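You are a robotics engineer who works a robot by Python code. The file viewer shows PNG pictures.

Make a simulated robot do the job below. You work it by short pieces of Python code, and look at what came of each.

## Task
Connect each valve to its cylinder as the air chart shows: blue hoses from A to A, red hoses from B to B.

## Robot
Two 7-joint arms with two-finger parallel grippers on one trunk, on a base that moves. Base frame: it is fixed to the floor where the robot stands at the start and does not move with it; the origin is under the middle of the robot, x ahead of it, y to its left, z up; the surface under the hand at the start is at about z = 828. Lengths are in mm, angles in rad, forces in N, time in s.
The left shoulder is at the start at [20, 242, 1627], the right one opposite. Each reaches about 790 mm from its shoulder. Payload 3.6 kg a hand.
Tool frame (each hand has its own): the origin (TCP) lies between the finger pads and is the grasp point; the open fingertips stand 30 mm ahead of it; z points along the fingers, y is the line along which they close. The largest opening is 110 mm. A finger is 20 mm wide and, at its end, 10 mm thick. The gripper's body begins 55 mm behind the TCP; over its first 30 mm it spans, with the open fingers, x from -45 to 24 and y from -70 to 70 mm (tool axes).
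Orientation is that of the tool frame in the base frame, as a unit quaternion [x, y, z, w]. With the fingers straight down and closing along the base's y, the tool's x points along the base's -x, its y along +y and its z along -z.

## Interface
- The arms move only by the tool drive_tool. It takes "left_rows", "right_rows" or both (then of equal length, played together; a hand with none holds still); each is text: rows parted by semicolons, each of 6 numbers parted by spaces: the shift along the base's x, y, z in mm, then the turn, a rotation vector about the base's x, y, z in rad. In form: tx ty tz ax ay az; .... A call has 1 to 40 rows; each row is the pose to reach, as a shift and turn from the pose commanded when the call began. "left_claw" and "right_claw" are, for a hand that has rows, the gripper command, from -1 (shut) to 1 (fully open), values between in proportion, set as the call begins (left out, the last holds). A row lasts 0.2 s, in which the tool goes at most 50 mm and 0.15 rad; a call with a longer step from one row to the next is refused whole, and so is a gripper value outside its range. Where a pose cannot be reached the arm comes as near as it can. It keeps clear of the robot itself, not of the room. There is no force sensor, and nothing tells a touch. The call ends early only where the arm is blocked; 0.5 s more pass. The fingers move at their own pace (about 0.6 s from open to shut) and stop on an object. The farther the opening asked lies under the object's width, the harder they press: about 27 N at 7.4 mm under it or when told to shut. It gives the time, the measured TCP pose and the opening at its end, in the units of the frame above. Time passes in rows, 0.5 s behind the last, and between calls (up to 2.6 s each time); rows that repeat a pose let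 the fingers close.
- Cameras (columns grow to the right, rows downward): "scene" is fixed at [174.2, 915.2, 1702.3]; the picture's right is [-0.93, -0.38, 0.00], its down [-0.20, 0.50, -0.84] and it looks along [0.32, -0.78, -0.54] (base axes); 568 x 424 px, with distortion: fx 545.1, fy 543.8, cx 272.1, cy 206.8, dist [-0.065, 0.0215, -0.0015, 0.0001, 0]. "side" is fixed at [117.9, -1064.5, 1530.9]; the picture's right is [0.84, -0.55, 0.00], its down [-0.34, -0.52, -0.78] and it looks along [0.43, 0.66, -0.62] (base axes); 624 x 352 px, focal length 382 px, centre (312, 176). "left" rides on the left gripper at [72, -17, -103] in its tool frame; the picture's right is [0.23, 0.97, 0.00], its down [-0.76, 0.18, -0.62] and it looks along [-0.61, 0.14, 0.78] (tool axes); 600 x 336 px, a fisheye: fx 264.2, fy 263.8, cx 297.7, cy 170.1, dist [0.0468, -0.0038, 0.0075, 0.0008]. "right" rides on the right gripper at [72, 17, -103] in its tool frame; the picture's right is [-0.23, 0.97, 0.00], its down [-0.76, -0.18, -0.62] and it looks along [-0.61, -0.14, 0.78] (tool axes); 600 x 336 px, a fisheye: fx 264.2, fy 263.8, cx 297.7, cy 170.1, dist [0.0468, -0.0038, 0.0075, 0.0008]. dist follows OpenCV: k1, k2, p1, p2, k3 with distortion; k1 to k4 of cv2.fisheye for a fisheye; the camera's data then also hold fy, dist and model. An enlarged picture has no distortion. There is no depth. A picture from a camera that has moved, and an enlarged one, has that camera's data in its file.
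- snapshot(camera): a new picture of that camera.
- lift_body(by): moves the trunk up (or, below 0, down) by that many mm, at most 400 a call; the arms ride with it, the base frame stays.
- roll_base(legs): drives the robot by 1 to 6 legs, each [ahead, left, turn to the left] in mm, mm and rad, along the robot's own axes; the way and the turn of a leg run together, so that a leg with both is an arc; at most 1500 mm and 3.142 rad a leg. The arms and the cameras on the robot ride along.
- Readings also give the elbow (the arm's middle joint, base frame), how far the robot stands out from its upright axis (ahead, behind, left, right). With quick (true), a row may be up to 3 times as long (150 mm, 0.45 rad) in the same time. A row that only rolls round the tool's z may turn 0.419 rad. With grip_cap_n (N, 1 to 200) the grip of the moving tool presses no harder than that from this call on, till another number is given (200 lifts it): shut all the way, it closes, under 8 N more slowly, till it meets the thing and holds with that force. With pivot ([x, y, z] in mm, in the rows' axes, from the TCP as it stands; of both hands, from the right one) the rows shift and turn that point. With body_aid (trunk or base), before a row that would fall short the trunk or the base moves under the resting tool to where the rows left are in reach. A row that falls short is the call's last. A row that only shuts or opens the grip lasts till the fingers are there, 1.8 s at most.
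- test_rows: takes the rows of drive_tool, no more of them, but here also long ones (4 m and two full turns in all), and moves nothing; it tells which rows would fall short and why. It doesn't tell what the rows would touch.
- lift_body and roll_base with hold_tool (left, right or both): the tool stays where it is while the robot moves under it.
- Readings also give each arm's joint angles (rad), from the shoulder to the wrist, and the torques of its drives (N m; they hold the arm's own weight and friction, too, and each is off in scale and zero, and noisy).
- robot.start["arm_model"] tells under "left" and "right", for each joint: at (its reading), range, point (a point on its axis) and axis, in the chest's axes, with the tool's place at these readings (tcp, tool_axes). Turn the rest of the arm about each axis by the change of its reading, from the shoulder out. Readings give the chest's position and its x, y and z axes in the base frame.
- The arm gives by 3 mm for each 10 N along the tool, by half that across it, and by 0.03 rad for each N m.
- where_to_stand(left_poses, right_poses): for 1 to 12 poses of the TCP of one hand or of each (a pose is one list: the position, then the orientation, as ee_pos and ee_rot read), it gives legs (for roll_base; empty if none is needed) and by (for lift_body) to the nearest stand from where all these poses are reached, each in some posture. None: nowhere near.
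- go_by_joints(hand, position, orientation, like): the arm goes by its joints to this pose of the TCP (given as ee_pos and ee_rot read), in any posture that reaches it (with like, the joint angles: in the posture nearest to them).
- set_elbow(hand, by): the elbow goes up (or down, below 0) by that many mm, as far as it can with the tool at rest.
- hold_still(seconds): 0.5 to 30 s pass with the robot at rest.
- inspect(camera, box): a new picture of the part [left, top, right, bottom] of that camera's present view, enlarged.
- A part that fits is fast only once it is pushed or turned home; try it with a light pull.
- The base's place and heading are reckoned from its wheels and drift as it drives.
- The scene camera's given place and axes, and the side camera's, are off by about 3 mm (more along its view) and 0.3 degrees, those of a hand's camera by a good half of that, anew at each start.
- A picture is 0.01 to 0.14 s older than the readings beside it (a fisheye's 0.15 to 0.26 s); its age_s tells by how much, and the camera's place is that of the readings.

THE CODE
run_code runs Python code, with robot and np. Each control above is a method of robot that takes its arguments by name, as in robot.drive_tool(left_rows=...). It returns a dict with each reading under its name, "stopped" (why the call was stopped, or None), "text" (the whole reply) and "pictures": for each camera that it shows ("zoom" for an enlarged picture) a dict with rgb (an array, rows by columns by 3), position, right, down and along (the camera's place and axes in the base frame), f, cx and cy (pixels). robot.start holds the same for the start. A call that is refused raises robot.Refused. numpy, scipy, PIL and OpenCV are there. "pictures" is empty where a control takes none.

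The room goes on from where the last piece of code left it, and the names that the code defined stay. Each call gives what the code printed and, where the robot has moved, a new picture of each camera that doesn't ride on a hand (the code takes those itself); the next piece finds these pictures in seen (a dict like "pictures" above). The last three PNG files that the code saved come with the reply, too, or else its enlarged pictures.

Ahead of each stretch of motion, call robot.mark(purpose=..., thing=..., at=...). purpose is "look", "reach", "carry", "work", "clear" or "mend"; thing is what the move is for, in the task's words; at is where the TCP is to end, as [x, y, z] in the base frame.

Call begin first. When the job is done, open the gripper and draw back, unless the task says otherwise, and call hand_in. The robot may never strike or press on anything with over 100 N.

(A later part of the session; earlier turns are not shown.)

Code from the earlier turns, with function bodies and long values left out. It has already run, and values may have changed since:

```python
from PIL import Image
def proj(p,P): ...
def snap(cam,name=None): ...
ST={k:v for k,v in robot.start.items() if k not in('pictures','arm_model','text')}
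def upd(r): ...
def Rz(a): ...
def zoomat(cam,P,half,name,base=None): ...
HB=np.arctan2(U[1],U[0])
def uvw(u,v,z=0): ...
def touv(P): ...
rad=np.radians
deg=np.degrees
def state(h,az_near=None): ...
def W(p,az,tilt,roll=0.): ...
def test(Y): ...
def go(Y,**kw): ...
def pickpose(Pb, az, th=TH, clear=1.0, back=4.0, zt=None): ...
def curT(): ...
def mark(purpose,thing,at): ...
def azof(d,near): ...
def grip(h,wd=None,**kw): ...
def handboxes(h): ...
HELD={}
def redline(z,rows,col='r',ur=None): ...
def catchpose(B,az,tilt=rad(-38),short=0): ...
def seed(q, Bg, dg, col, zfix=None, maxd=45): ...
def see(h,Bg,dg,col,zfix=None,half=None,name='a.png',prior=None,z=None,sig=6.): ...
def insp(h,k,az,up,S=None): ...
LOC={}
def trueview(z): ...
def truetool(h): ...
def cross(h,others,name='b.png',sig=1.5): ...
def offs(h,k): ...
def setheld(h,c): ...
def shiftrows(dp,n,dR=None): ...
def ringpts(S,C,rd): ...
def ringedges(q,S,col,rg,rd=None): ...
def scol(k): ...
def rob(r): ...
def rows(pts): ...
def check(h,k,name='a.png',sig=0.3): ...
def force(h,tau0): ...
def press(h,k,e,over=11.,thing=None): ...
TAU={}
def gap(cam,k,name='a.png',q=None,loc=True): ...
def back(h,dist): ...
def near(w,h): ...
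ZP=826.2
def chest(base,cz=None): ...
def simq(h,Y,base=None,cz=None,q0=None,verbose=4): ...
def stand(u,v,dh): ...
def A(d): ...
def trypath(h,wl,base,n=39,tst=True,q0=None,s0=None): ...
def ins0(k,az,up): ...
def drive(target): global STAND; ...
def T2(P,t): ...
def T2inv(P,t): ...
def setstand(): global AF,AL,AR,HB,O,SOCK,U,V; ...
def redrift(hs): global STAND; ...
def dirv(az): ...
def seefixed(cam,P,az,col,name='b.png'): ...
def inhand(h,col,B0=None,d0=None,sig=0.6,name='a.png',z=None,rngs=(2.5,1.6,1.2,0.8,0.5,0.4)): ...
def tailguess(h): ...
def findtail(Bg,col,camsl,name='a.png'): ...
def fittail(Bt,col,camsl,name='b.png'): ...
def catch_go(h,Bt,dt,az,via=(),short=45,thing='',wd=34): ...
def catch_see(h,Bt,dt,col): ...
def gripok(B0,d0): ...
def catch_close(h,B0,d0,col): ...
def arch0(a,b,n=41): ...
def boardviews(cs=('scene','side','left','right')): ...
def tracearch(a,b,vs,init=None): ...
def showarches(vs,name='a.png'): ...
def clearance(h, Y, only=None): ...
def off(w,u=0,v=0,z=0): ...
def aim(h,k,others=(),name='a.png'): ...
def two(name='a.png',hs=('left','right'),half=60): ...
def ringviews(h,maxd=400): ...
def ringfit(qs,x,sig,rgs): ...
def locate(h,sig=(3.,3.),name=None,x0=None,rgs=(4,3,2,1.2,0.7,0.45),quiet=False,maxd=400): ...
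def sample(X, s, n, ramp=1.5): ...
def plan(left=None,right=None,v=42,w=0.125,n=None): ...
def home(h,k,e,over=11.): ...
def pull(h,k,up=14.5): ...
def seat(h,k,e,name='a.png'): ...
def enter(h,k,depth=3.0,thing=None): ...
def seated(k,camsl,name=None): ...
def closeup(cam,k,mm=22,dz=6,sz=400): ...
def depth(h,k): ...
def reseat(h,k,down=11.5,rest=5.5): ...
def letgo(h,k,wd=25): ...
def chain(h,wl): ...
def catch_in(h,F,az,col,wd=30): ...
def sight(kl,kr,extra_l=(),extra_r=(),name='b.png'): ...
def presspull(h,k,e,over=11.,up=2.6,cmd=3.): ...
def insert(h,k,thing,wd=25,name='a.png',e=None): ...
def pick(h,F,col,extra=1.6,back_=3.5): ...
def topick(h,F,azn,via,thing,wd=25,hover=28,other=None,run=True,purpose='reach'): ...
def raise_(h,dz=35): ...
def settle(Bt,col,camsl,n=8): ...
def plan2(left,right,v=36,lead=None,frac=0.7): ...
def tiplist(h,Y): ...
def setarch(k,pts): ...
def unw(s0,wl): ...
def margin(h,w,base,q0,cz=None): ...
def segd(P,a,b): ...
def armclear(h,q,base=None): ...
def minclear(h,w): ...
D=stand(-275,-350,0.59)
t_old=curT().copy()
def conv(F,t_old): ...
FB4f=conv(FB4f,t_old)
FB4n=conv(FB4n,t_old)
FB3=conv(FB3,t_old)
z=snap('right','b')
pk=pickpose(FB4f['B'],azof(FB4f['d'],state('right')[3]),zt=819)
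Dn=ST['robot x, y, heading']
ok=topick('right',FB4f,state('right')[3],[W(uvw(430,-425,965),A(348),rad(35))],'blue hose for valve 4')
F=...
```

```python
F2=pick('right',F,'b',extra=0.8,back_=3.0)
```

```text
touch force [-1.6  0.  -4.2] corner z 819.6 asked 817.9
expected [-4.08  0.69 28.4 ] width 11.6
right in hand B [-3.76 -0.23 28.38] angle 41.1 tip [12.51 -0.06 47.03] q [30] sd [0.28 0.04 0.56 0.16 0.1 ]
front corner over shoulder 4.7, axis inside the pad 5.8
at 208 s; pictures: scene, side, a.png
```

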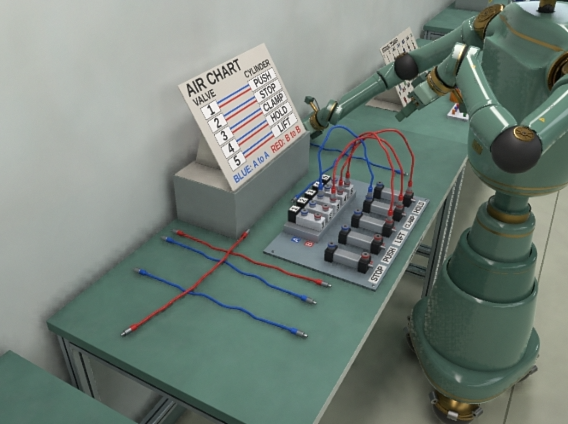

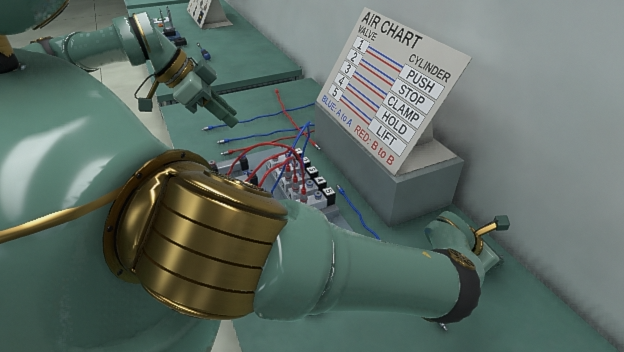

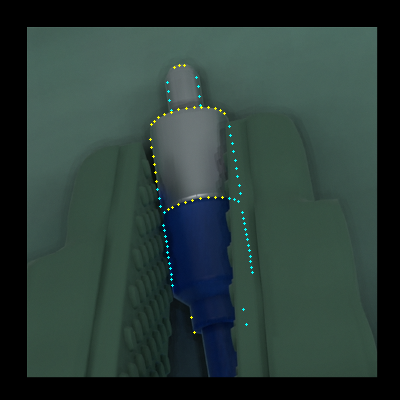

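```python
hold=W(uvw(195,-365,1295),A(277),rad(-36))
mark('carry','blue hose for valve 4',hold)
ok=raise_('right'); print(ok)
wr=chain('right',[W(uvw(450,-410,1010),A(345),rad(27)),W(uvw(340,-395,1160),A(315),rad(-8)),hold]); wl=chain('left',[W(uvw(15,-245,1140),A(185),rad(-38))])
Y=plan(left=wl,right=wr,v=40); t=test(Y); print(len(Y['right']),t); o=simq('right',Y['right']); o=simq('left',Y['left']); print(clearance('left',Y['left']),[armclear('left',a[0])[0] for a in o])
```

```text
width 11.6
right in hand B [-4.02 -0.18 28.94] angle 41.7 tip [12.43  0.02 47.43] q [27] sd [0.28 0.05 0.58 0.17 0.11]
front corner over shoulder 4.9, axis inside the pad 5.2
True
19 left hand would fall short: row 13, 14, 15, 16, 17, 18, 19 (row 13: the arm would meet the robot's body; short by 5.0 mm and 0.0 rad; the last pose is in reach with the trunk moved by 250.0 mm; with body_aid the robot looks for a place from which the rows are in reach)
  0 [ 0.89  0.79 -1.2   1.14  0.55 -1.09 -1.33] err 0.0 elbow uvz [ 166. -592. 1136.]
  4 [ 1.12  0.91 -1.02  1.4   1.44 -1.84 -1.27] err 0.0 elbow uvz [ 188. -612. 1198.]
  9 [ 1.4   1.01 -1.08  1.48  2.34 -2.31 -0.54] err 0.0 elbow uvz [ 196. -629. 1260.]
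  13 [ 1.54  1.19 -1.07  1.75  2.64 -2.11 -0.08] err 0.0 elbow uvz [ 175. -679. 1290.]
  18 [ 1.61  1.34 -0.97  2.1   2.57 -1.75  0.31] err 0.0 elbow uvz [ 148. -720. 1305.]
  max err 0.1 min elbow bend 1.14 max |j5,j6,j7| [2.64 2.31 1.4 ]
  0 [ 1.35  0.71 -1.16  2.39  1.6  -1.71  1.33] err 0.0 elbow uvz [-270.  162. 1228.]
  4 [ 1.4   0.57 -1.26  2.42  1.56 -1.82  1.61] err 0.0 elbow uvz [-228.  145. 1234.]
  9 [ 1.48  0.37 -1.4   2.41  1.55 -1.97  1.96] err 0.0 elbow uvz [-172.  110. 1248.]
  13 [ 1.55  0.19 -1.49  2.37  1.58 -2.07  2.23] err 0.0 elbow uvz [-131.   72. 1264.]
  18 [ 1.6   0.04 -1.55  2.3   1.62 -2.12  2.42] err 0.0 elbow uvz [-103.   34. 1279.]
  max err 0.2 min elbow bend 2.30 max |j5,j6,j7| [1.62 2.12 2.42]
{'4B-HOLD_B': '70(row 12,fing) end 79', '3A-CLAMP_A': '136(row 5,fing) end 174', '3B-CLAMP_B': '94(row 7,fing) end 133', '5B-LIFT_B': '80(row 2,fing) end 159'} [218, 217, 217, 217, 217, 218, 216, 213, 210, 208, 207, 206, 205, 205, 206, 207, 208, 209, 210]
at 209 s; pictures: scene, side, a.png
```

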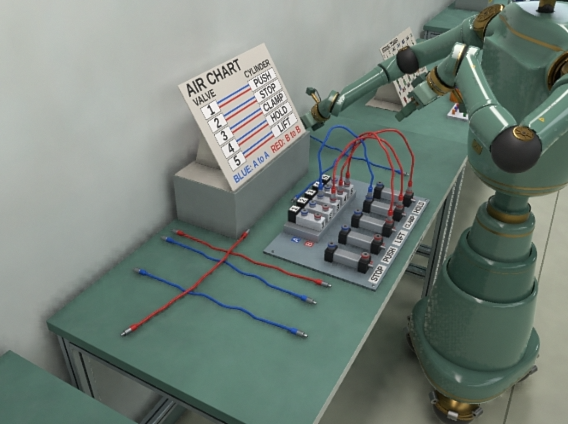

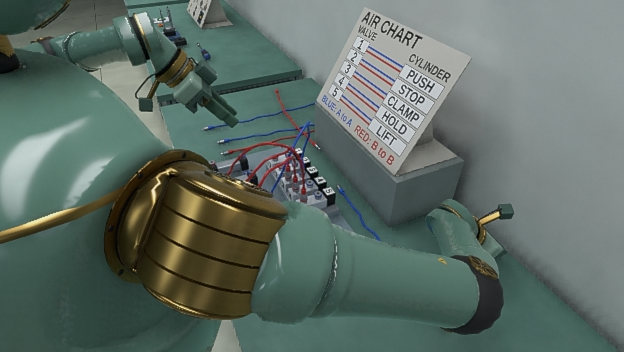

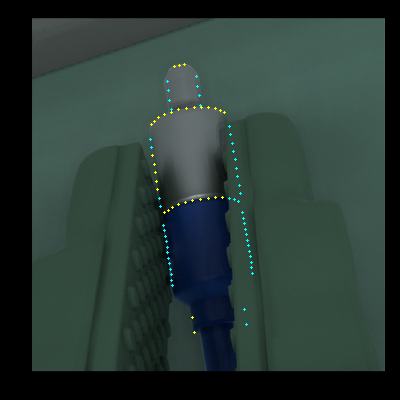

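```python
tl=hold[:3]-120*dirv(hold[3])+[0,0,-312]; print(touv(tl))
for wait,al in (((70,-235,1120),185),((90,-250,1090),185),((60,-200,1140),180),((90,-250,1090),195)):
    w0=W(uvw(*wait),A(al),rad(-38)); cp=catchpose(tl,A(al))
    wl=chain('left',[W(uvw(55,-160,1160),A(176),rad(-38)),w0,catchpose(tl+[0,0,5],A(al),short=45),cp]); Y=plan(left=wl,v=40); print(wait,al,test(Y)); print('  ',clearance('left',Y['left'])['4B-HOLD_B'])
for a in (225,235,242):
    wl=chain('left',[W(uvw(55,-160,1160),A(176),rad(-38)),W(uvw(90,-250,1090),A(185),rad(-38)),catchpose(tl,A(185)),W(uvw(120,-235,1000),A(a-10),rad(-38)),ins0('HOLD_A',A(a),25),ins0('HOLD_A',A(a),-22)]); Y=plan(left=wl,v=40); print(a,len(Y['left']),test(Y)); print('  ',clearance('left',Y['left'])['4B-HOLD_B']); o=simq('left',Y['left'],verbose=1)
```

```text
[ 180.376 -245.894  983.   ]
(70, -235, 1120) 185 every row is in reach
   27(row 8,body) end 36
(90, -250, 1090) 185 every row is in reach
   27(row 8,body) end 36
(60, -200, 1140) 180 every row is in reach
   17(row 8,body) end 31
(90, -250, 1090) 195 every row is in reach
   47(row 8,body) end 50
225 19 every row is in reach
   -6(row 15,body) end 1
  0 [ 1.36  0.67 -1.18  2.37  1.6  -1.73  1.37] err 0.0 elbow uvz [-258.  158. 1229.]
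  18 [ 0.98 -0.04 -1.75  1.59  0.99 -2.09  2.62] err 0.0 elbow uvz [-147.  -25. 1096.]
  max err 0.0 min elbow bend 1.59 max |j5,j6,j7| [1.6  2.33 2.69]
235 20 every row is in reach
   2(row 16,body) end 13
  0 [ 1.36  0.67 -1.18  2.37  1.6  -1.73  1.37] err 0.0 elbow uvz [-257.  158. 1229.]
  19 [ 0.95 -0.11 -1.7   1.48  1.08 -2.22  2.78] err 0.0 elbow uvz [-143.  -48. 1091.]
  max err 0.0 min elbow bend 1.48 max |j5,j6,j7| [1.6  2.51 2.89]
242 21 every row is in reach
   7(row 17,body) end 21
  0 [ 1.36  0.67 -1.18  2.37  1.6  -1.73  1.37] err 0.0 elbow uvz [-257.  158. 1229.]
  20 [ 0.87 -0.15 -1.6   1.4   1.07 -2.33  2.85] err 0.0 elbow uvz [-148.  -69. 1078.]
  max err 0.1 min elbow bend 1.40 max |j5,j6,j7| [1.6  2.67 2.97]
at 209 s; pictures: scene, side
```

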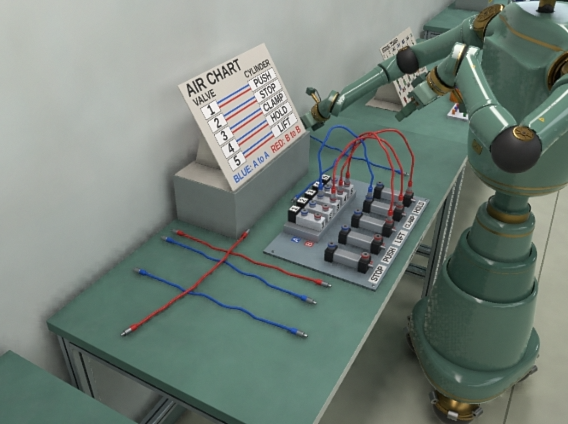

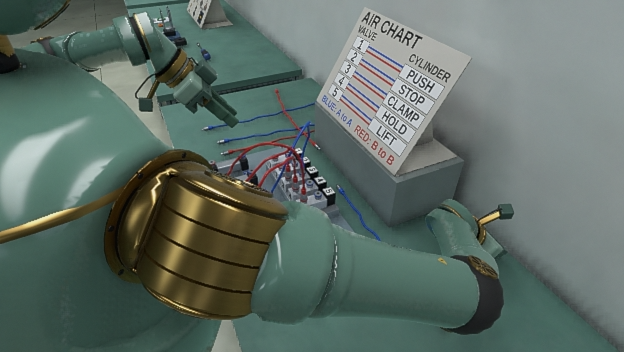

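```python
wl=chain('left',[W(uvw(50,-160,1160),A(178),rad(-38)),W(uvw(70,-242,1120),A(188),rad(-38))])
Y=plan(left=wl,right=wr,v=40); t=test(Y); print(len(Y['right']),t,clearance('left',Y['left']))
if t.startswith('every'):
    go(Y); print(ST['right_grip_width']); inhand('right','b',sig=1.5,name=None); gripok(HELD['right']['B'],HELD['right']['d'])
    Bt=findtail(tailguess('right'),'b',['scene','left']); snap('left','b')
```

```text
19 every row is in reach {'4B-HOLD_B': '55(row 14,fing) end 60', '3A-CLAMP_A': '119(row 7,fing) end 138', '3B-CLAMP_B': '88(row 7,fing) end 113', '5B-LIFT_B': '77(row 3,fing) end 135'}
11.6
right in hand B [-4.02 -0.23 28.84] angle 42.2 tip [12.61 -0.13 47.17] q [24] sd [0.08 0.55 0.31 0.09 0.18]
front corner over shoulder 4.7, axis inside the pad 5.2
views 1 guess [ 182. -242.  982.]
at 216 s; pictures: scene, side, a.png, b.png
```

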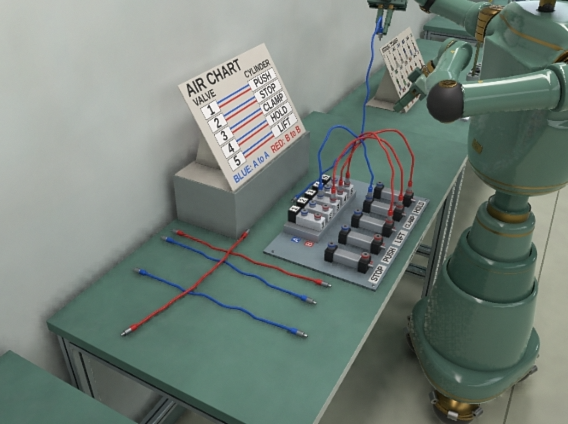

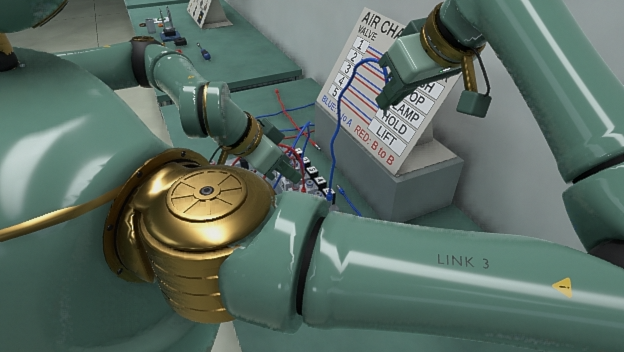

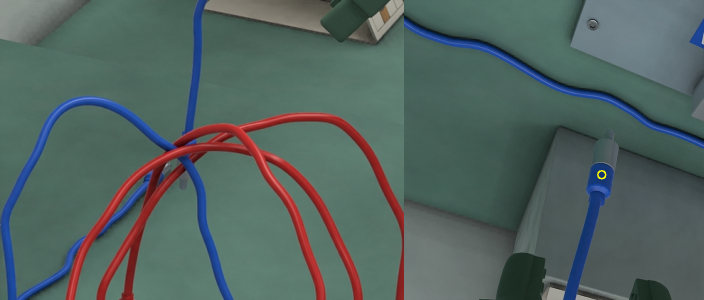

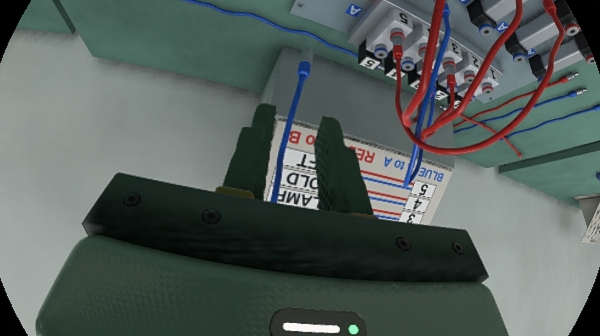

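```python
Bt=findtail(tailguess('right'),'b',['right','left','side']); snap('right','b')
```

```text
tail [ 178.  -216.8  984.8] guess [ 182. -242.  982.] res [0.8 0.6 1.1]
at 216 s; pictures: a.png, b.png
```

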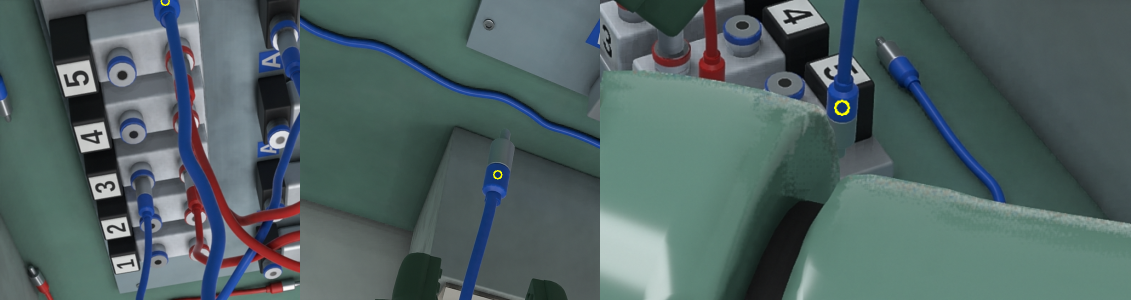

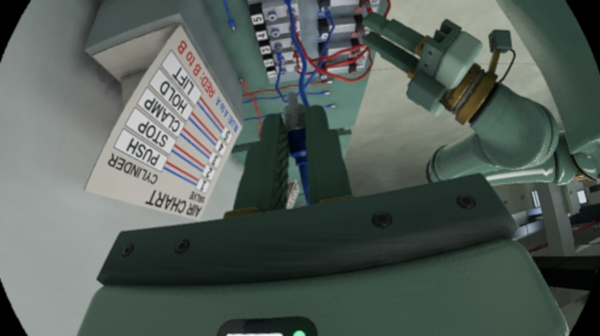

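```python
Bt=settle(Bt,'b',['right','left','side']); Bt,dt=fittail(Bt,'b',['left','side'])
for al in (190,198,205):
    az=A(al); lean=np.arctan2(dt@dirv(az),-dt[2]); tilt=rad(-38)+lean; cp=near(catchpose(Bt,az,tilt),'left')
    Y=plan(left=[near(catchpose(Bt+[0,0,5],az,tilt,short=40),'left'),cp],v=38); o=simq('left',Y['left'],verbose=0)
    print(al,deg(tilt).round(1),test(Y),clearance('left',Y['left']),o[-1][0].round(2),armclear('left',o[-1][0]))
```

```text
tail [ 178.  -216.7  985.2] guess [ 178. -217.  985.] res [1.  0.7 1.1]
tail [ 176.2 -218.   984.1] [-0.001  0.02  -1.   ] [0.3 0.3] [68, 47]
190 -38.0 every row is in reach {'4B-HOLD_B': '10(row 3,body) end 16', '3A-CLAMP_A': '73(row 6,body) end 73', '3B-CLAMP_B': '64(row 5,body) end 64', '5B-LIFT_B': '76(row 6,body) end 76'} [ 1.27 -0.03 -1.66  1.63  1.03 -1.6   1.83] (50, array([-110.,    1., 1180.]), array([  47., -241., 1153.]))
198 -38.2 every row is in reach {'4B-HOLD_B': '24(row 3,body) end 27', '3A-CLAMP_A': '79(row 6,body) end 79', '3B-CLAMP_B': '70(row 6,body) end 70', '5B-LIFT_B': '82(row 6,body) end 82'} [ 1.29 -0.09 -1.69  1.58  1.07 -1.7   2.02] (61, array([-101.,  -14., 1185.]), array([  51., -259., 1153.]))
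205 -38.3 every row is in reach {'4B-HOLD_B': '35(row 3,body) end 37', '3A-CLAMP_A': '85(row 6,body) end 85', '3B-CLAMP_B': '75(row 6,body) end 75', '5B-LIFT_B': '88(row 6,body) end 88'} [ 1.3  -0.14 -1.71  1.53  1.13 -1.79  2.18] (69, array([ -94.,  -29., 1190.]), array([  56., -274., 1152.]))
at 216 s; pictures: scene, side, a.png, b.png
```

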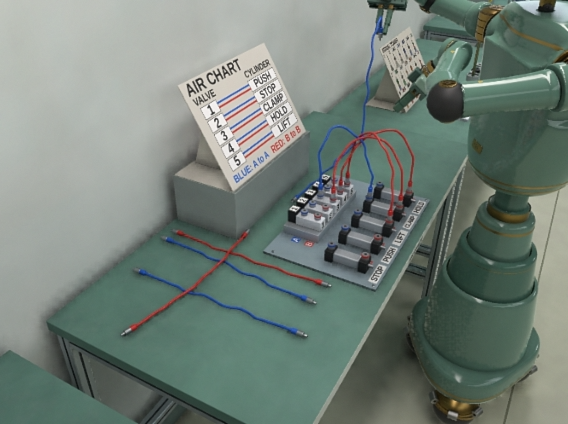

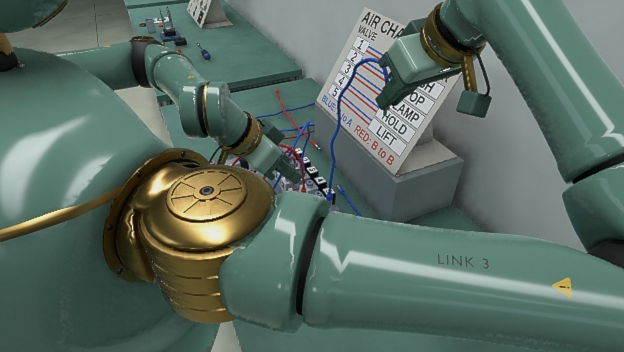

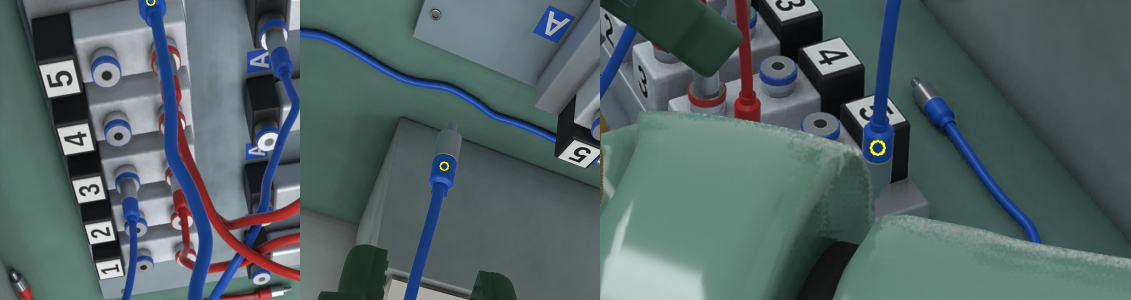

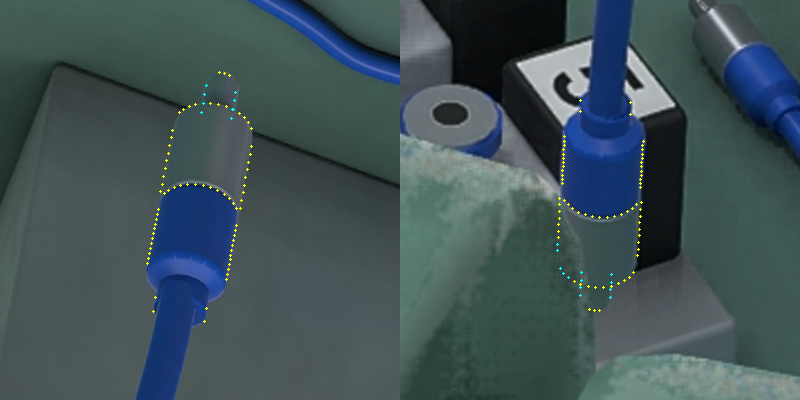

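```python
Bc=Bt-2.5*dirv(A(200))
if catch_go('left',Bc,dt,A(200),short=40,thing='free plug of the blue hose for valve 4'):
    F,B0,d0=catch_see('left',Bt,dt,'b'); print(gripok(B0,d0),F['qual'])
```

```text
B [ 480.57 -568.4   981.23] d [-0.03   0.018 -0.999] sd [0.32 0.12 0.18 0.14 0.12] q [61] {}
before closing [ 0.18 -0.1  26.59] [0.635 0.022 0.772] 39.4
front corner over shoulder 6.1, axis inside the pad 10.0
True [61]
at 218 s; pictures: scene, side, b.png
```

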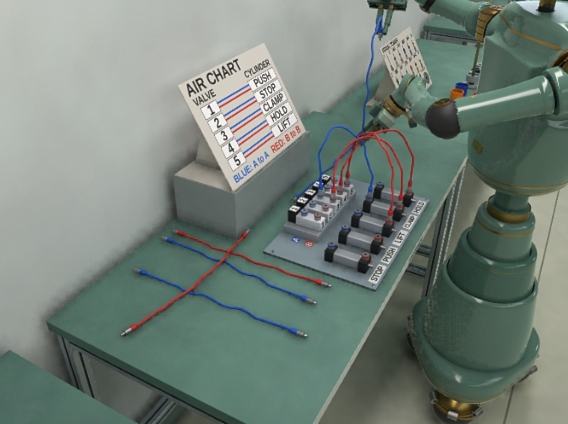

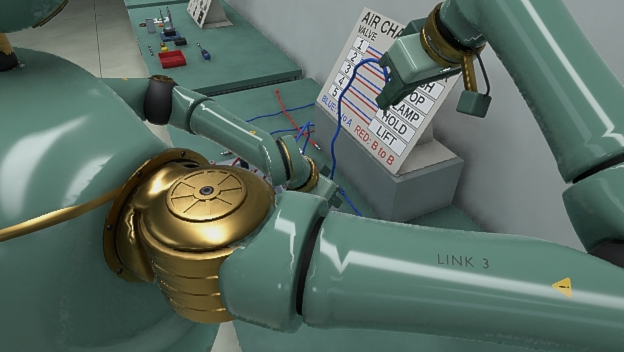

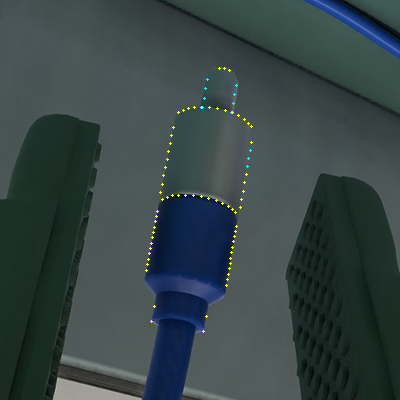

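```python
catch_close('left',B0,d0,'b'); gripok(HELD['left']['B'],HELD['left']['d'])
for al,ar in ((236,300),(240,305)):
    hl=insp('left','HOLD_A',A(al),8); hr=insp('right','4A',A(ar),8)
    m=off(hl,38,-38,38); m[3]=A(al-14)
    wl=chain('left',[m,hl]); 
    wr=chain('right',[W(uvw(275,-270,1160),A(290),hr[4]),off(hr,58,-90,70),off(hr,14,-22,18),hr])
    Y=plan2(wl,wr,v=36,lead='left'); print(al,ar,len(Y['left']),test(Y)); print(clearance('left',Y['left'])); print(clearance('right',Y['right']))
    o=simq('left',Y['left'],verbose=1); o2=simq('right',Y['right'],verbose=1); print(armclear('left',o[-1][0]),armclear('right',o2[-1][0]))
    print([int(np.linalg.norm(a[:3]-b[:3])) for a,b in zip(Y['left'],Y['right'])])
```

```text
width 11.9
left in hand B [ 2.7   0.04 26.2 ] angle 39.8 tip [18.55 -0.23 45.2 ] q [28] sd [0.54 0.19 0.31 0.15 0.12]
front corner over shoulder 7.4, axis inside the pad 12.2
236 300 17 every row is in reach
{'4B-HOLD_B': '5(row 10,body) end 5', '3A-CLAMP_A': '62(row 10,fing) end 62', '3B-CLAMP_B': '65(row 10,body) end 65', '5B-LIFT_B': '83(row 0,body) end 90'}
{'4B-HOLD_B': '15(row 16,fing) end 15', '3A-CLAMP_A': '34(row 16,fing) end 34', '3B-CLAMP_B': '49(row 16,motor) end 49', '5B-LIFT_B': '22(row 16,body) end 22'}
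  0 [ 1.29 -0.12 -1.69  1.55  1.09 -1.75  2.09] err 0.1 elbow uvz [ -98.  -22. 1184.]
  16 [ 1.06 -0.11 -1.75  1.54  1.24 -2.31  2.92] err 0.0 elbow uvz [-125.  -40. 1122.]
  max err 0.1 min elbow bend 1.52 max |j5,j6,j7| [1.24 2.31 2.92]
  0 [ 1.6   1.33 -1.    2.08  2.54 -1.7   0.25] err 0.0 elbow uvz [ 149. -720. 1305.]
  16 [ 1.08  0.3  -1.17  0.98  2.01 -1.21 -0.79] err 0.0 elbow uvz [ 158. -435. 1141.]
  max err 0.0 min elbow bend 0.98 max |j5,j6,j7| [2.54 1.7  0.79]
(35, array([-125.,  -40., 1122.]), array([  15., -289., 1076.])) (73, array([ 158., -435., 1141.]), array([ 283., -180., 1088.]))
[320, 303, 288, 275, 265, 255, 248, 245, 241, 232, 219, 209, 195, 184, 180, 180, 180]
240 305 17 every row is in reach
{'4B-HOLD_B': '9(row 10,body) end 9', '3A-CLAMP_A': '63(row 10,fing) end 63', '3B-CLAMP_B': '69(row 10,motor) end 69', '5B-LIFT_B': '83(row 0,body) end 88'}
{'4B-HOLD_B': '16(row 16,fing) end 16', '3A-CLAMP_A': '32(row 16,fing) end 32', '3B-CLAMP_B': '52(row 16,motor) end 52', '5B-LIFT_B': '28(row 16,body) end 28'}
  0 [ 1.29 -0.12 -1.69  1.55  1.09 -1.75  2.09] err 0.1 elbow uvz [ -98.  -23. 1185.]
  16 [ 1.02 -0.14 -1.7   1.5   1.26 -2.38  2.97] err 0.1 elbow uvz [-127.  -50. 1114.]
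  max err 0.2 min elbow bend 1.47 max |j5,j6,j7| [1.28 2.38 2.97]
  0 [ 1.6   1.33 -1.    2.08  2.53 -1.7   0.25] err 0.0 elbow uvz [ 149. -720. 1305.]
  16 [ 1.1   0.25 -1.16  0.86  2.08 -1.3  -0.9 ] err 0.0 elbow uvz [ 154. -420. 1146.]
  max err 0.0 min elbow bend 0.86 max |j5,j6,j7| [2.53 1.7  0.9 ]
(33, array([-127.,  -50., 1114.]), array([  24., -294., 1076.])) (75, array([ 154., -420., 1146.]), array([ 294., -173., 1088.]))
[319, 301, 284, 271, 260, 250, 243, 242, 240, 232, 220, 210, 197, 185, 182, 182, 182]
at 219 s; pictures: scene, side, a.png
```

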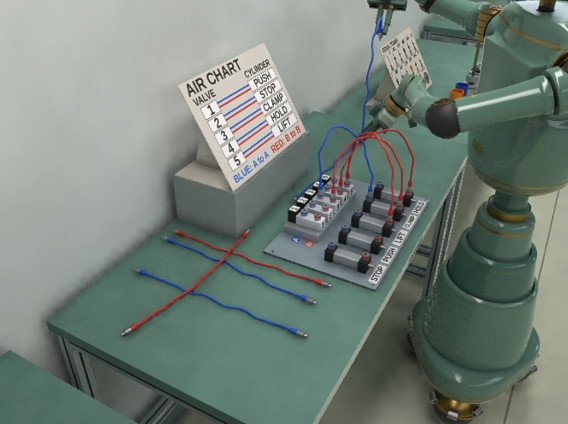

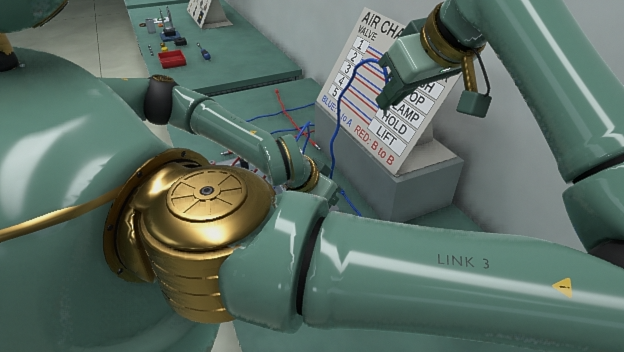

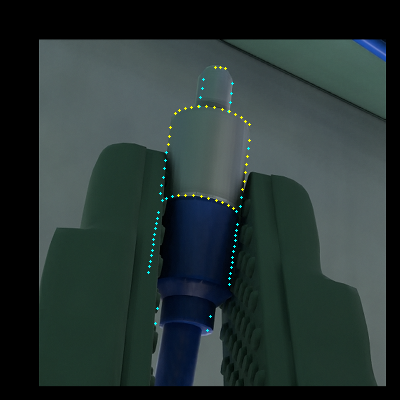

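```python
al,ar=235,300
hl=insp('left','HOLD_A',A(al),8); hr=insp('right','4A',A(ar),8)
m=off(hl,38,-40,36); m[3]=A(al-14)
wl=chain('left',[m,hl]); wr=chain('right',[W(uvw(275,-270,1160),A(290),hr[4]),off(hr,58,-90,70),off(hr,14,-22,18),hr])
Y=plan2(wl,wr,v=36,lead='left'); t=test(Y); print(t)
if t.startswith('every'):
    mark('carry','blue hose from valve 4 A to HOLD A',hr); go(Y)
    for h in('left','right'): locate(h,sig=(5,6),rgs=(6,4,3,2,1.2,0.7,0.45))
    sight('HOLD_A','4A'); two(); print(ST['left_joint angles'],ST['right_joint angles'])
```

```text
every row is in reach
left rings {'HOLD_B': 21, 'HOLD_A': 23, 'CLAMP_B': 22, 'CLAMP_A': 23, '5A': 23, 'LIFT_B': 12, 'LIFT_A': 23, 'PUSH_B': 12} top 0.78 corr [ 1.1  0.9  0.9 -1.3  1.1  0.1] sd [0.04 0.04 0.03]
right rings {'5A': 20, '5B': 23, '4A': 23, '4B': 23, '3A': 20, '3B': 16, 'CLAMP_A': 23, '2A': 14, 'LIFT_A': 23} top 0.86 corr [ 0.2 -0.3  0.5 -2.   0.5  0.9] sd [0.04 0.05 0.03]
left in hand B [ 3.17  0.13 25.07] angle 39.4 tip [18.88  0.   44.2 ] q [22] sd [0.33 0.45 0.27 0.08 0.17]
left ['right'] B [ 3.42  0.09 24.5 ] angle 38.8 tip [18.93 -0.04 43.78] q [22, 29] sd [0.05 0.02 0.03 0.06 0.06]
left HOLD_A tip-socket xyz [-2.26 -0.61  8.39] toward camera 1.95 sideways -1.29 lean deg [1.1 0.6]
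right in hand B [-4.04 -0.21 28.77] angle 42.5 tip [12.7  -0.12 47.  ] q [26] sd [0.15 0.49 0.22 0.13 0.14]
right ['left'] B [-3.82 -0.1  28.29] angle 42.2 tip [12.8  -0.06 46.62] q [26, 0] sd [0.19 0.69 0.31 0.16 0.18]
  keeping own view
right 4A tip-socket xyz [0.23 2.3  7.9 ] toward camera -2.01 sideways 1.13 lean deg [0.2 0.1]
[1.073, -0.112, -1.761, 1.56, 1.248, -2.304, 2.92] [1.087, 0.309, -1.189, 0.991, 2.012, -1.194, -0.792]
at 224 s; pictures: scene, side, b.png, a.png
```

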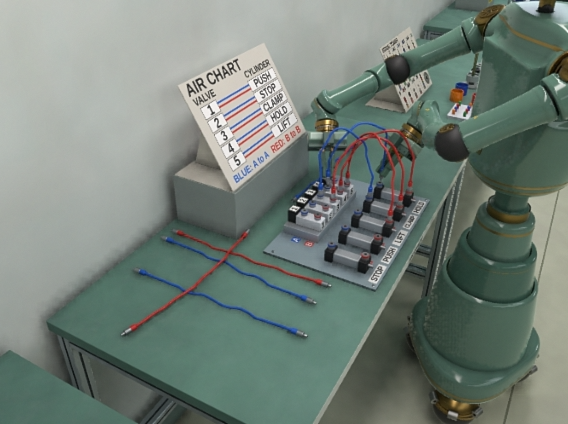

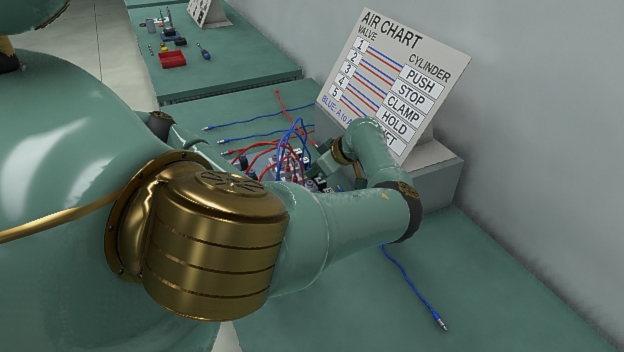

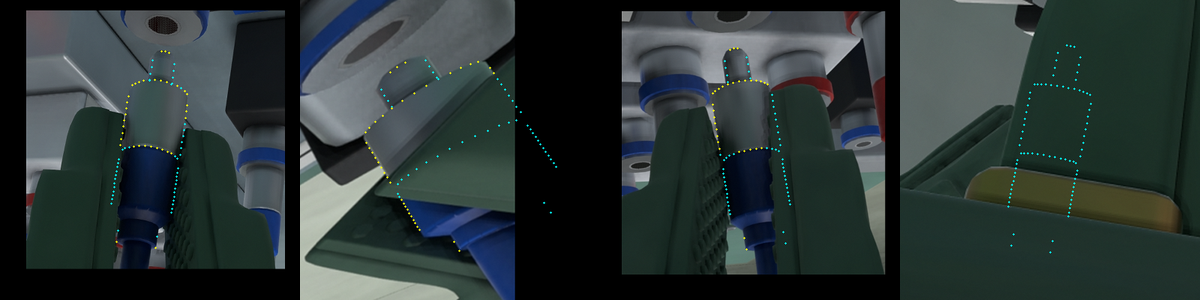

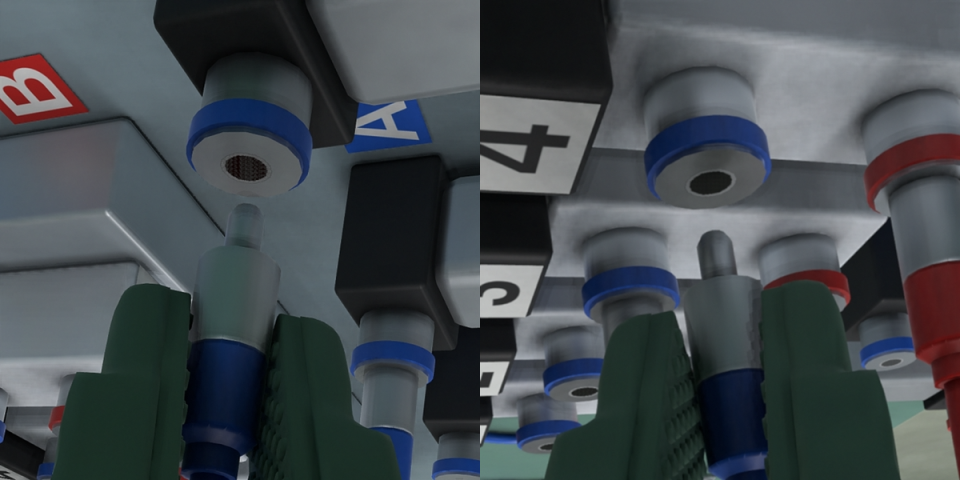

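```python
ims=[closeup('left','HOLD_A',mm=9,dz=0),closeup('right','HOLD_A',mm=12,dz=0),closeup('scene','HOLD_A',mm=18,dz=0)]
Image.fromarray(np.hstack(ims)).save('a.png')
c=cross('right',['scene','side'],name='b.png')
```

```text
right ['scene', 'side'] B [-3.71 -0.03 28.  ] angle 41.9 tip [12.83 -0.05 46.41] q [25, 27, 8] sd [0.04 0.12 0.05 0.09 0.1 ]
at 224 s; pictures: a.png, b.png
```

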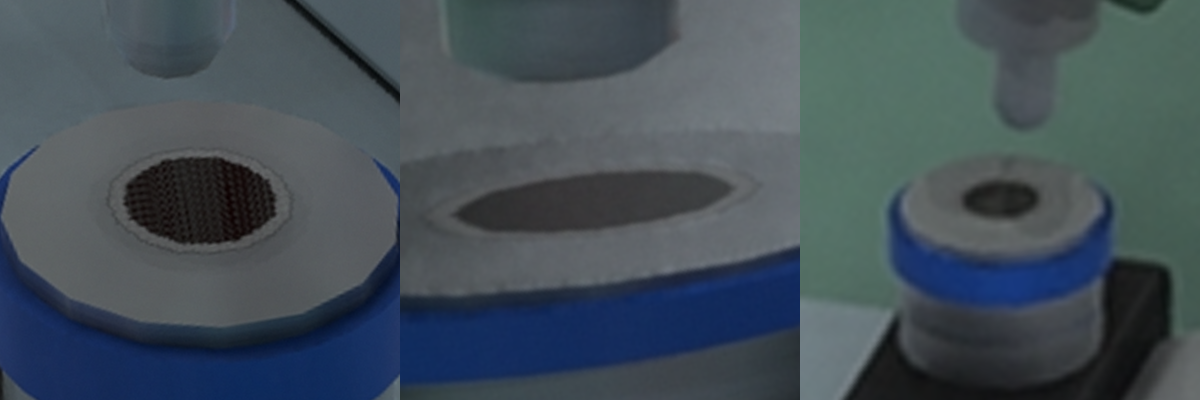

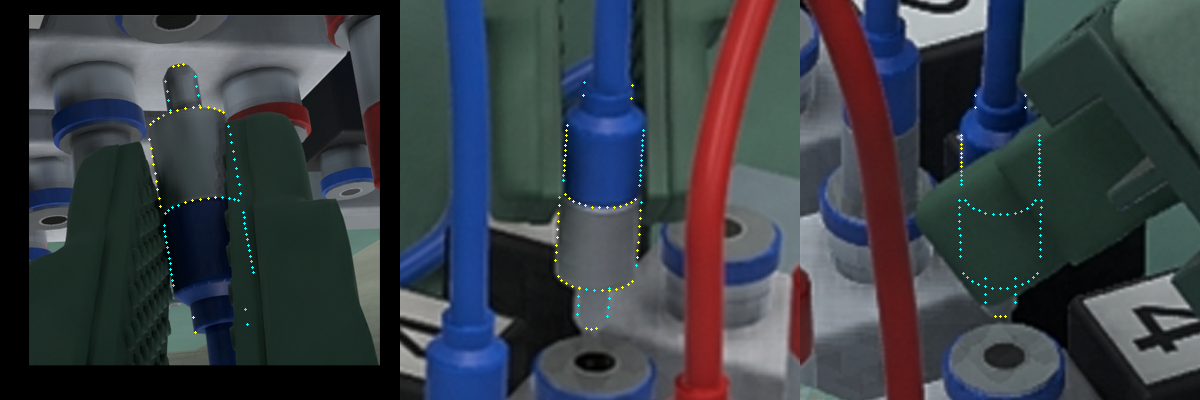

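```python
setheld('right',c)
ok=insert('left','HOLD_A','blue hose plug into HOLD A')
```

```text
left HOLD_A tip-socket xyz [-2.26 -0.61  8.39] toward camera 1.95 sideways -1.29 lean deg [1.1 0.6]
left HOLD_A tip-socket xyz [-0.2   0.44  0.41] toward camera -0.19 sideways -0.44 lean deg [1.1 0.6]
force [ 1.7 -0.3 -2.5]
NOT ENTERED
at 225 s; pictures: scene, side, a.png
```

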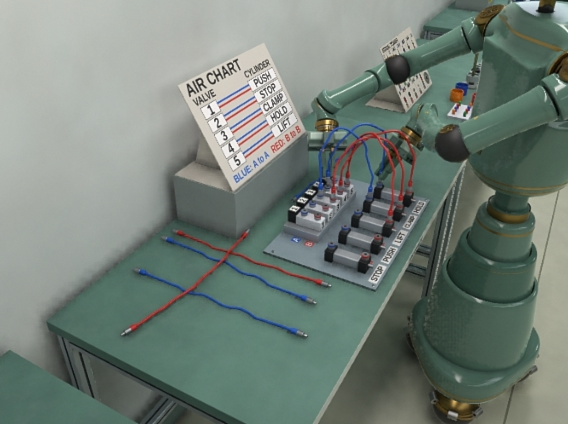

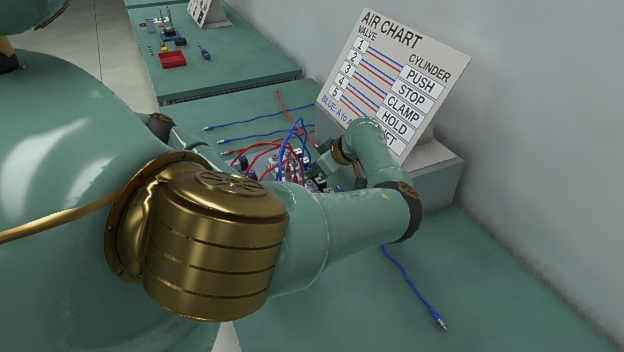

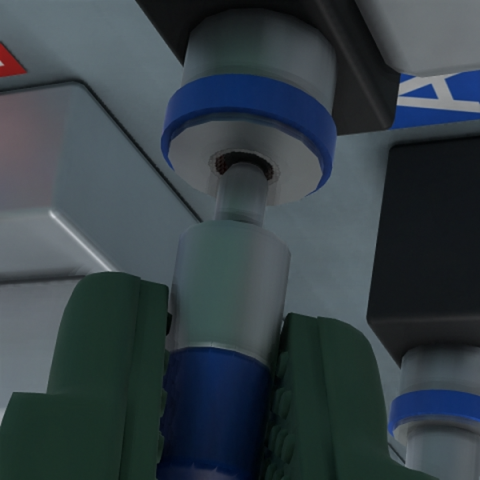

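```python
print(state('left'),hl)
upd(robot.hold_still(seconds=0.5)); print(state('left'))
locate('left',x0=LOC['left']); e=offs('left','HOLD_A'); print(force('left',TAU['left']))
ims=[closeup('left','HOLD_A',mm=12,dz=3),closeup('right','HOLD_A',mm=14,dz=3),closeup('scene','HOLD_A',mm=18,dz=3)]
Image.fromarray(np.hstack(ims)).save('a.png')
```

```text
[ 388.5   -529.1    919.6      3.987   -0.695    0.002] [ 387.343 -528.934  930.317    3.987   -0.695    0.   ]
[ 388.6   -529.1    919.6      3.985   -0.696   -0.001]
left rings {'HOLD_B': 22, 'HOLD_A': 23, 'CLAMP_B': 19, 'CLAMP_A': 20, '5A': 23, 'LIFT_B': 13, 'LIFT_A': 23, 'PUSH_B': 12, 'PUSH_A': 23} top 0.67 corr [ 0.8  0.2  0.4 -0.8  1.8 -2.9] sd [0.04 0.03 0.03]
left HOLD_A tip-socket xyz [-0.21 -0.04 -1.78] toward camera 0.17 sideways -0.13 lean deg [1.  0.6]
(array([ 1.021,  1.286, -1.355]), array([ 0.37,  0.04, -0.27,  0.12,  0.03,  0.05,  0.02]))
at 226 s; pictures: scene, side, a.png
```

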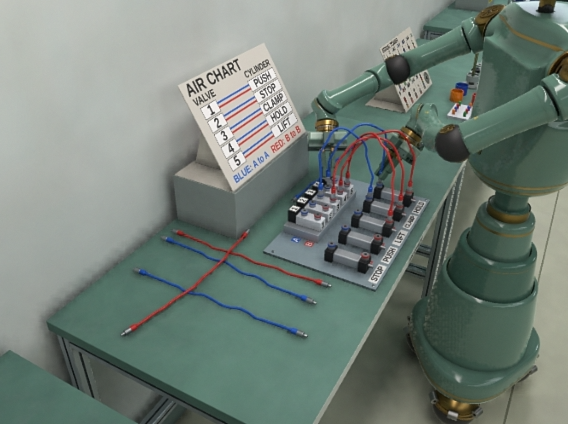

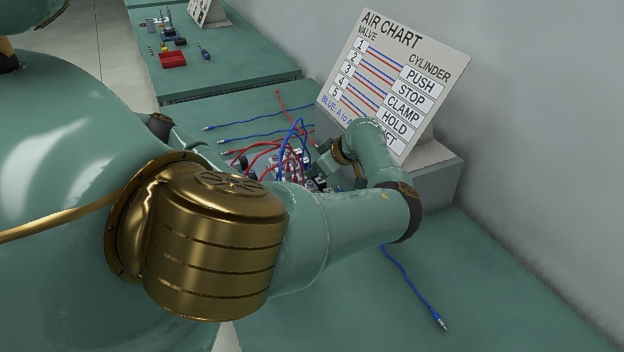

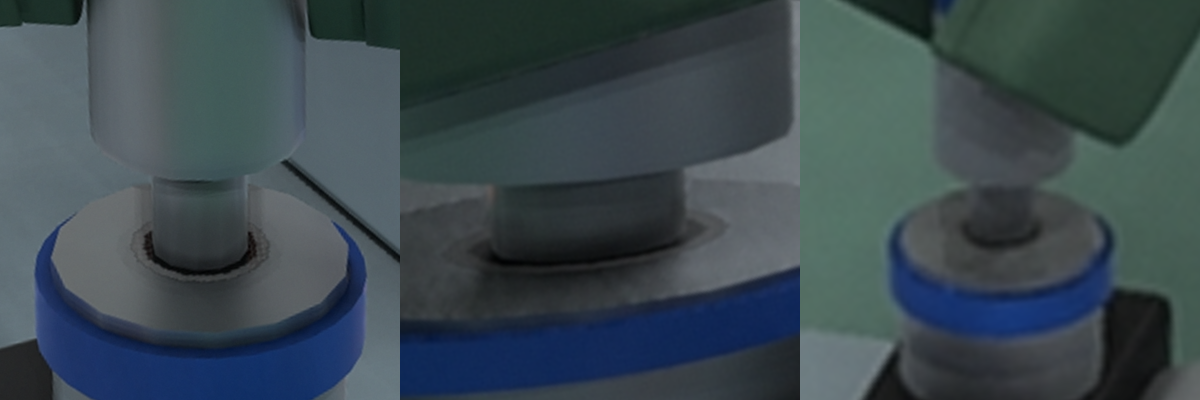

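```python
def insert(h,k,thing,wd=25,name='a.png',e=None,cmd=3.):
    if e is None:
        e=enter(h,k,thing=thing)
        if not(e[2]<-0.2 and np.hypot(*e[:2])<0.9):
            upd(robot.hold_still(seconds=0.5)); locate(h,x0=LOC[h],quiet=True); e=offs(h,k); cmd=float(np.clip(-e[2]+0.6,2,3))
    if not(e[2]<-0.2 and np.hypot(*e[:2])<0.9):
        print('NOT ENTERED'); two(name,hs=(h,),half=45); return False
    g0,g,f=presspull(h,k,e,cmd=cmd); ims=[closeup(h,k,sz=300)]; ok=g0<1.9 and g<2.3
    if ok:
        if g0>0.3: g0,g=reseat(h,k,10.,3.4)
        else: upd(robot.drive_tool(**{h+'_rows':rows([(0,0,-2.9),(0,0,-3.2)])})); g0,g=depth(h,k)
        if g0>0.45: g0,g=reseat(h,k,7.5,0.)
        ok=g0<0.6
        if ok: letgo(h,k,wd); gap(h,k,name=None)
        ims.append(closeup(h,k,sz=300))
    Image.fromarray(np.hstack(ims)).save(name); print(k,'FAST' if ok else 'NOT SURE'); return ok
ok=insert('left','HOLD_A','blue hose plug into HOLD A',e=e,cmd=2.4)
```

```text
left HOLD_A gap -0.18 q [8] sd 0.04
   by hand -0.34 force [-0.9  1.3 11.4]
left HOLD_A gap 0.74 q [8] sd 0.04
   by hand 0.68 force [-1.2 -1.6  0. ]
left HOLD_A gap -0.39 q [9] sd 0.04
   by hand -0.39 force [-2.9 -3.   0.5]
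left rings {'HOLD_B': 23, 'HOLD_A': 23, 'CLAMP_B': 17, '4B': 12, 'LIFT_B': 13, '3B': 18, '3A': 10, '2B': 11, 'PUSH_B': 11} top 0.36 corr [ 0.9 -1.5  0.2 -2.7  3.1  1.4] sd [0.04 0.04 0.04]
left HOLD_A gap -0.40 q [14] sd 0.04
HOLD_A FAST
at 232 s; pictures: scene, side, a.png
```

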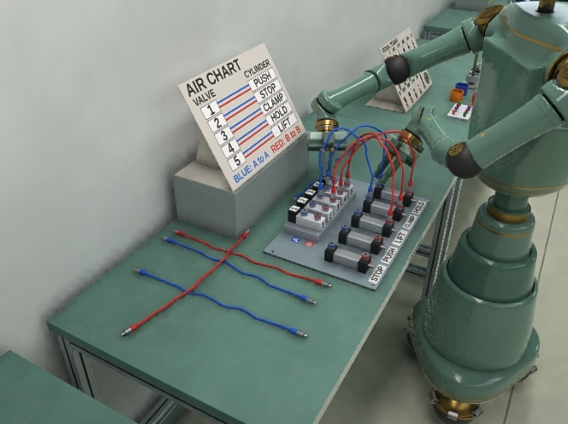

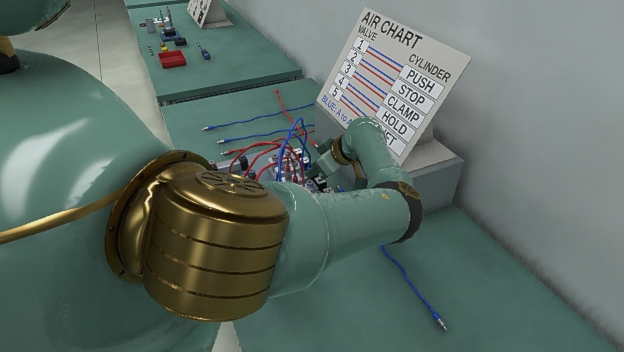

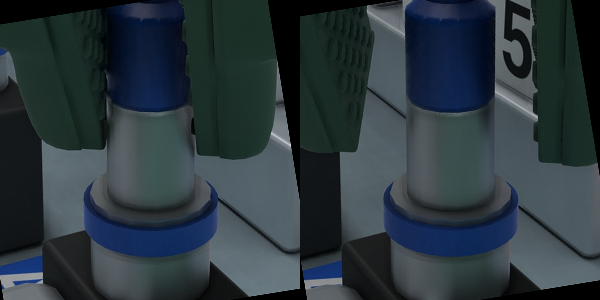

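```python
H0=dict(HELD['right']); locate('right',x0=LOC['right']); inhand('right','b',sig=1.0,name=None); c=cross('right',['scene'],name='b.png'); print(H0['tip'],c['tip'])
if np.linalg.norm(c['tip']-H0['tip'])<1.2:
    setheld('right',c); ok=insert('right','4A','blue hose plug into valve 4 A')
```

```text
right rings {'5A': 20, '5B': 23, '4A': 23, '4B': 23, '3A': 20, '3B': 15, 'CLAMP_A': 23, '2A': 14, 'LIFT_A': 23} top 0.85 corr [ 0.6  0.   0.4 -2.   0.5  0.9] sd [0.04 0.05 0.03]
right in hand B [-3.86 -0.18 28.45] angle 42.3 tip [12.79 -0.11 46.76] q [26] sd [0.15 0.49 0.21 0.13 0.14]
right ['scene'] B [-3.6  -0.04 27.87] angle 41.8 tip [12.9  -0.05 46.32] q [27, 32] sd [0.05 0.14 0.06 0.09 0.1 ]
[12.834 -0.05  46.413] [12.895 -0.051 46.319]
right 4A tip-socket xyz [0.36 1.77 8.33] toward camera -1.48 sideways 1.04 lean deg [0.1 0.9]
right 4A tip-socket xyz [-0.02 -0.34 -0.64] toward camera 0.31 sideways -0.15 lean deg [0.1 0.9]
force [-1.   0.4 -1.9]
right 4A gap -0.13 q [14] sd 0.04
   by hand -0.15 force [-3.4  0.2  5.1]
right 4A gap -0.17 q [13] sd 0.04
   by hand -0.15 force [-2.   1.3 -0.5]
right 4A gap -0.25 q [27] sd 0.03
4A FAST
at 236 s; pictures: scene, side, b.png, a.png
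```

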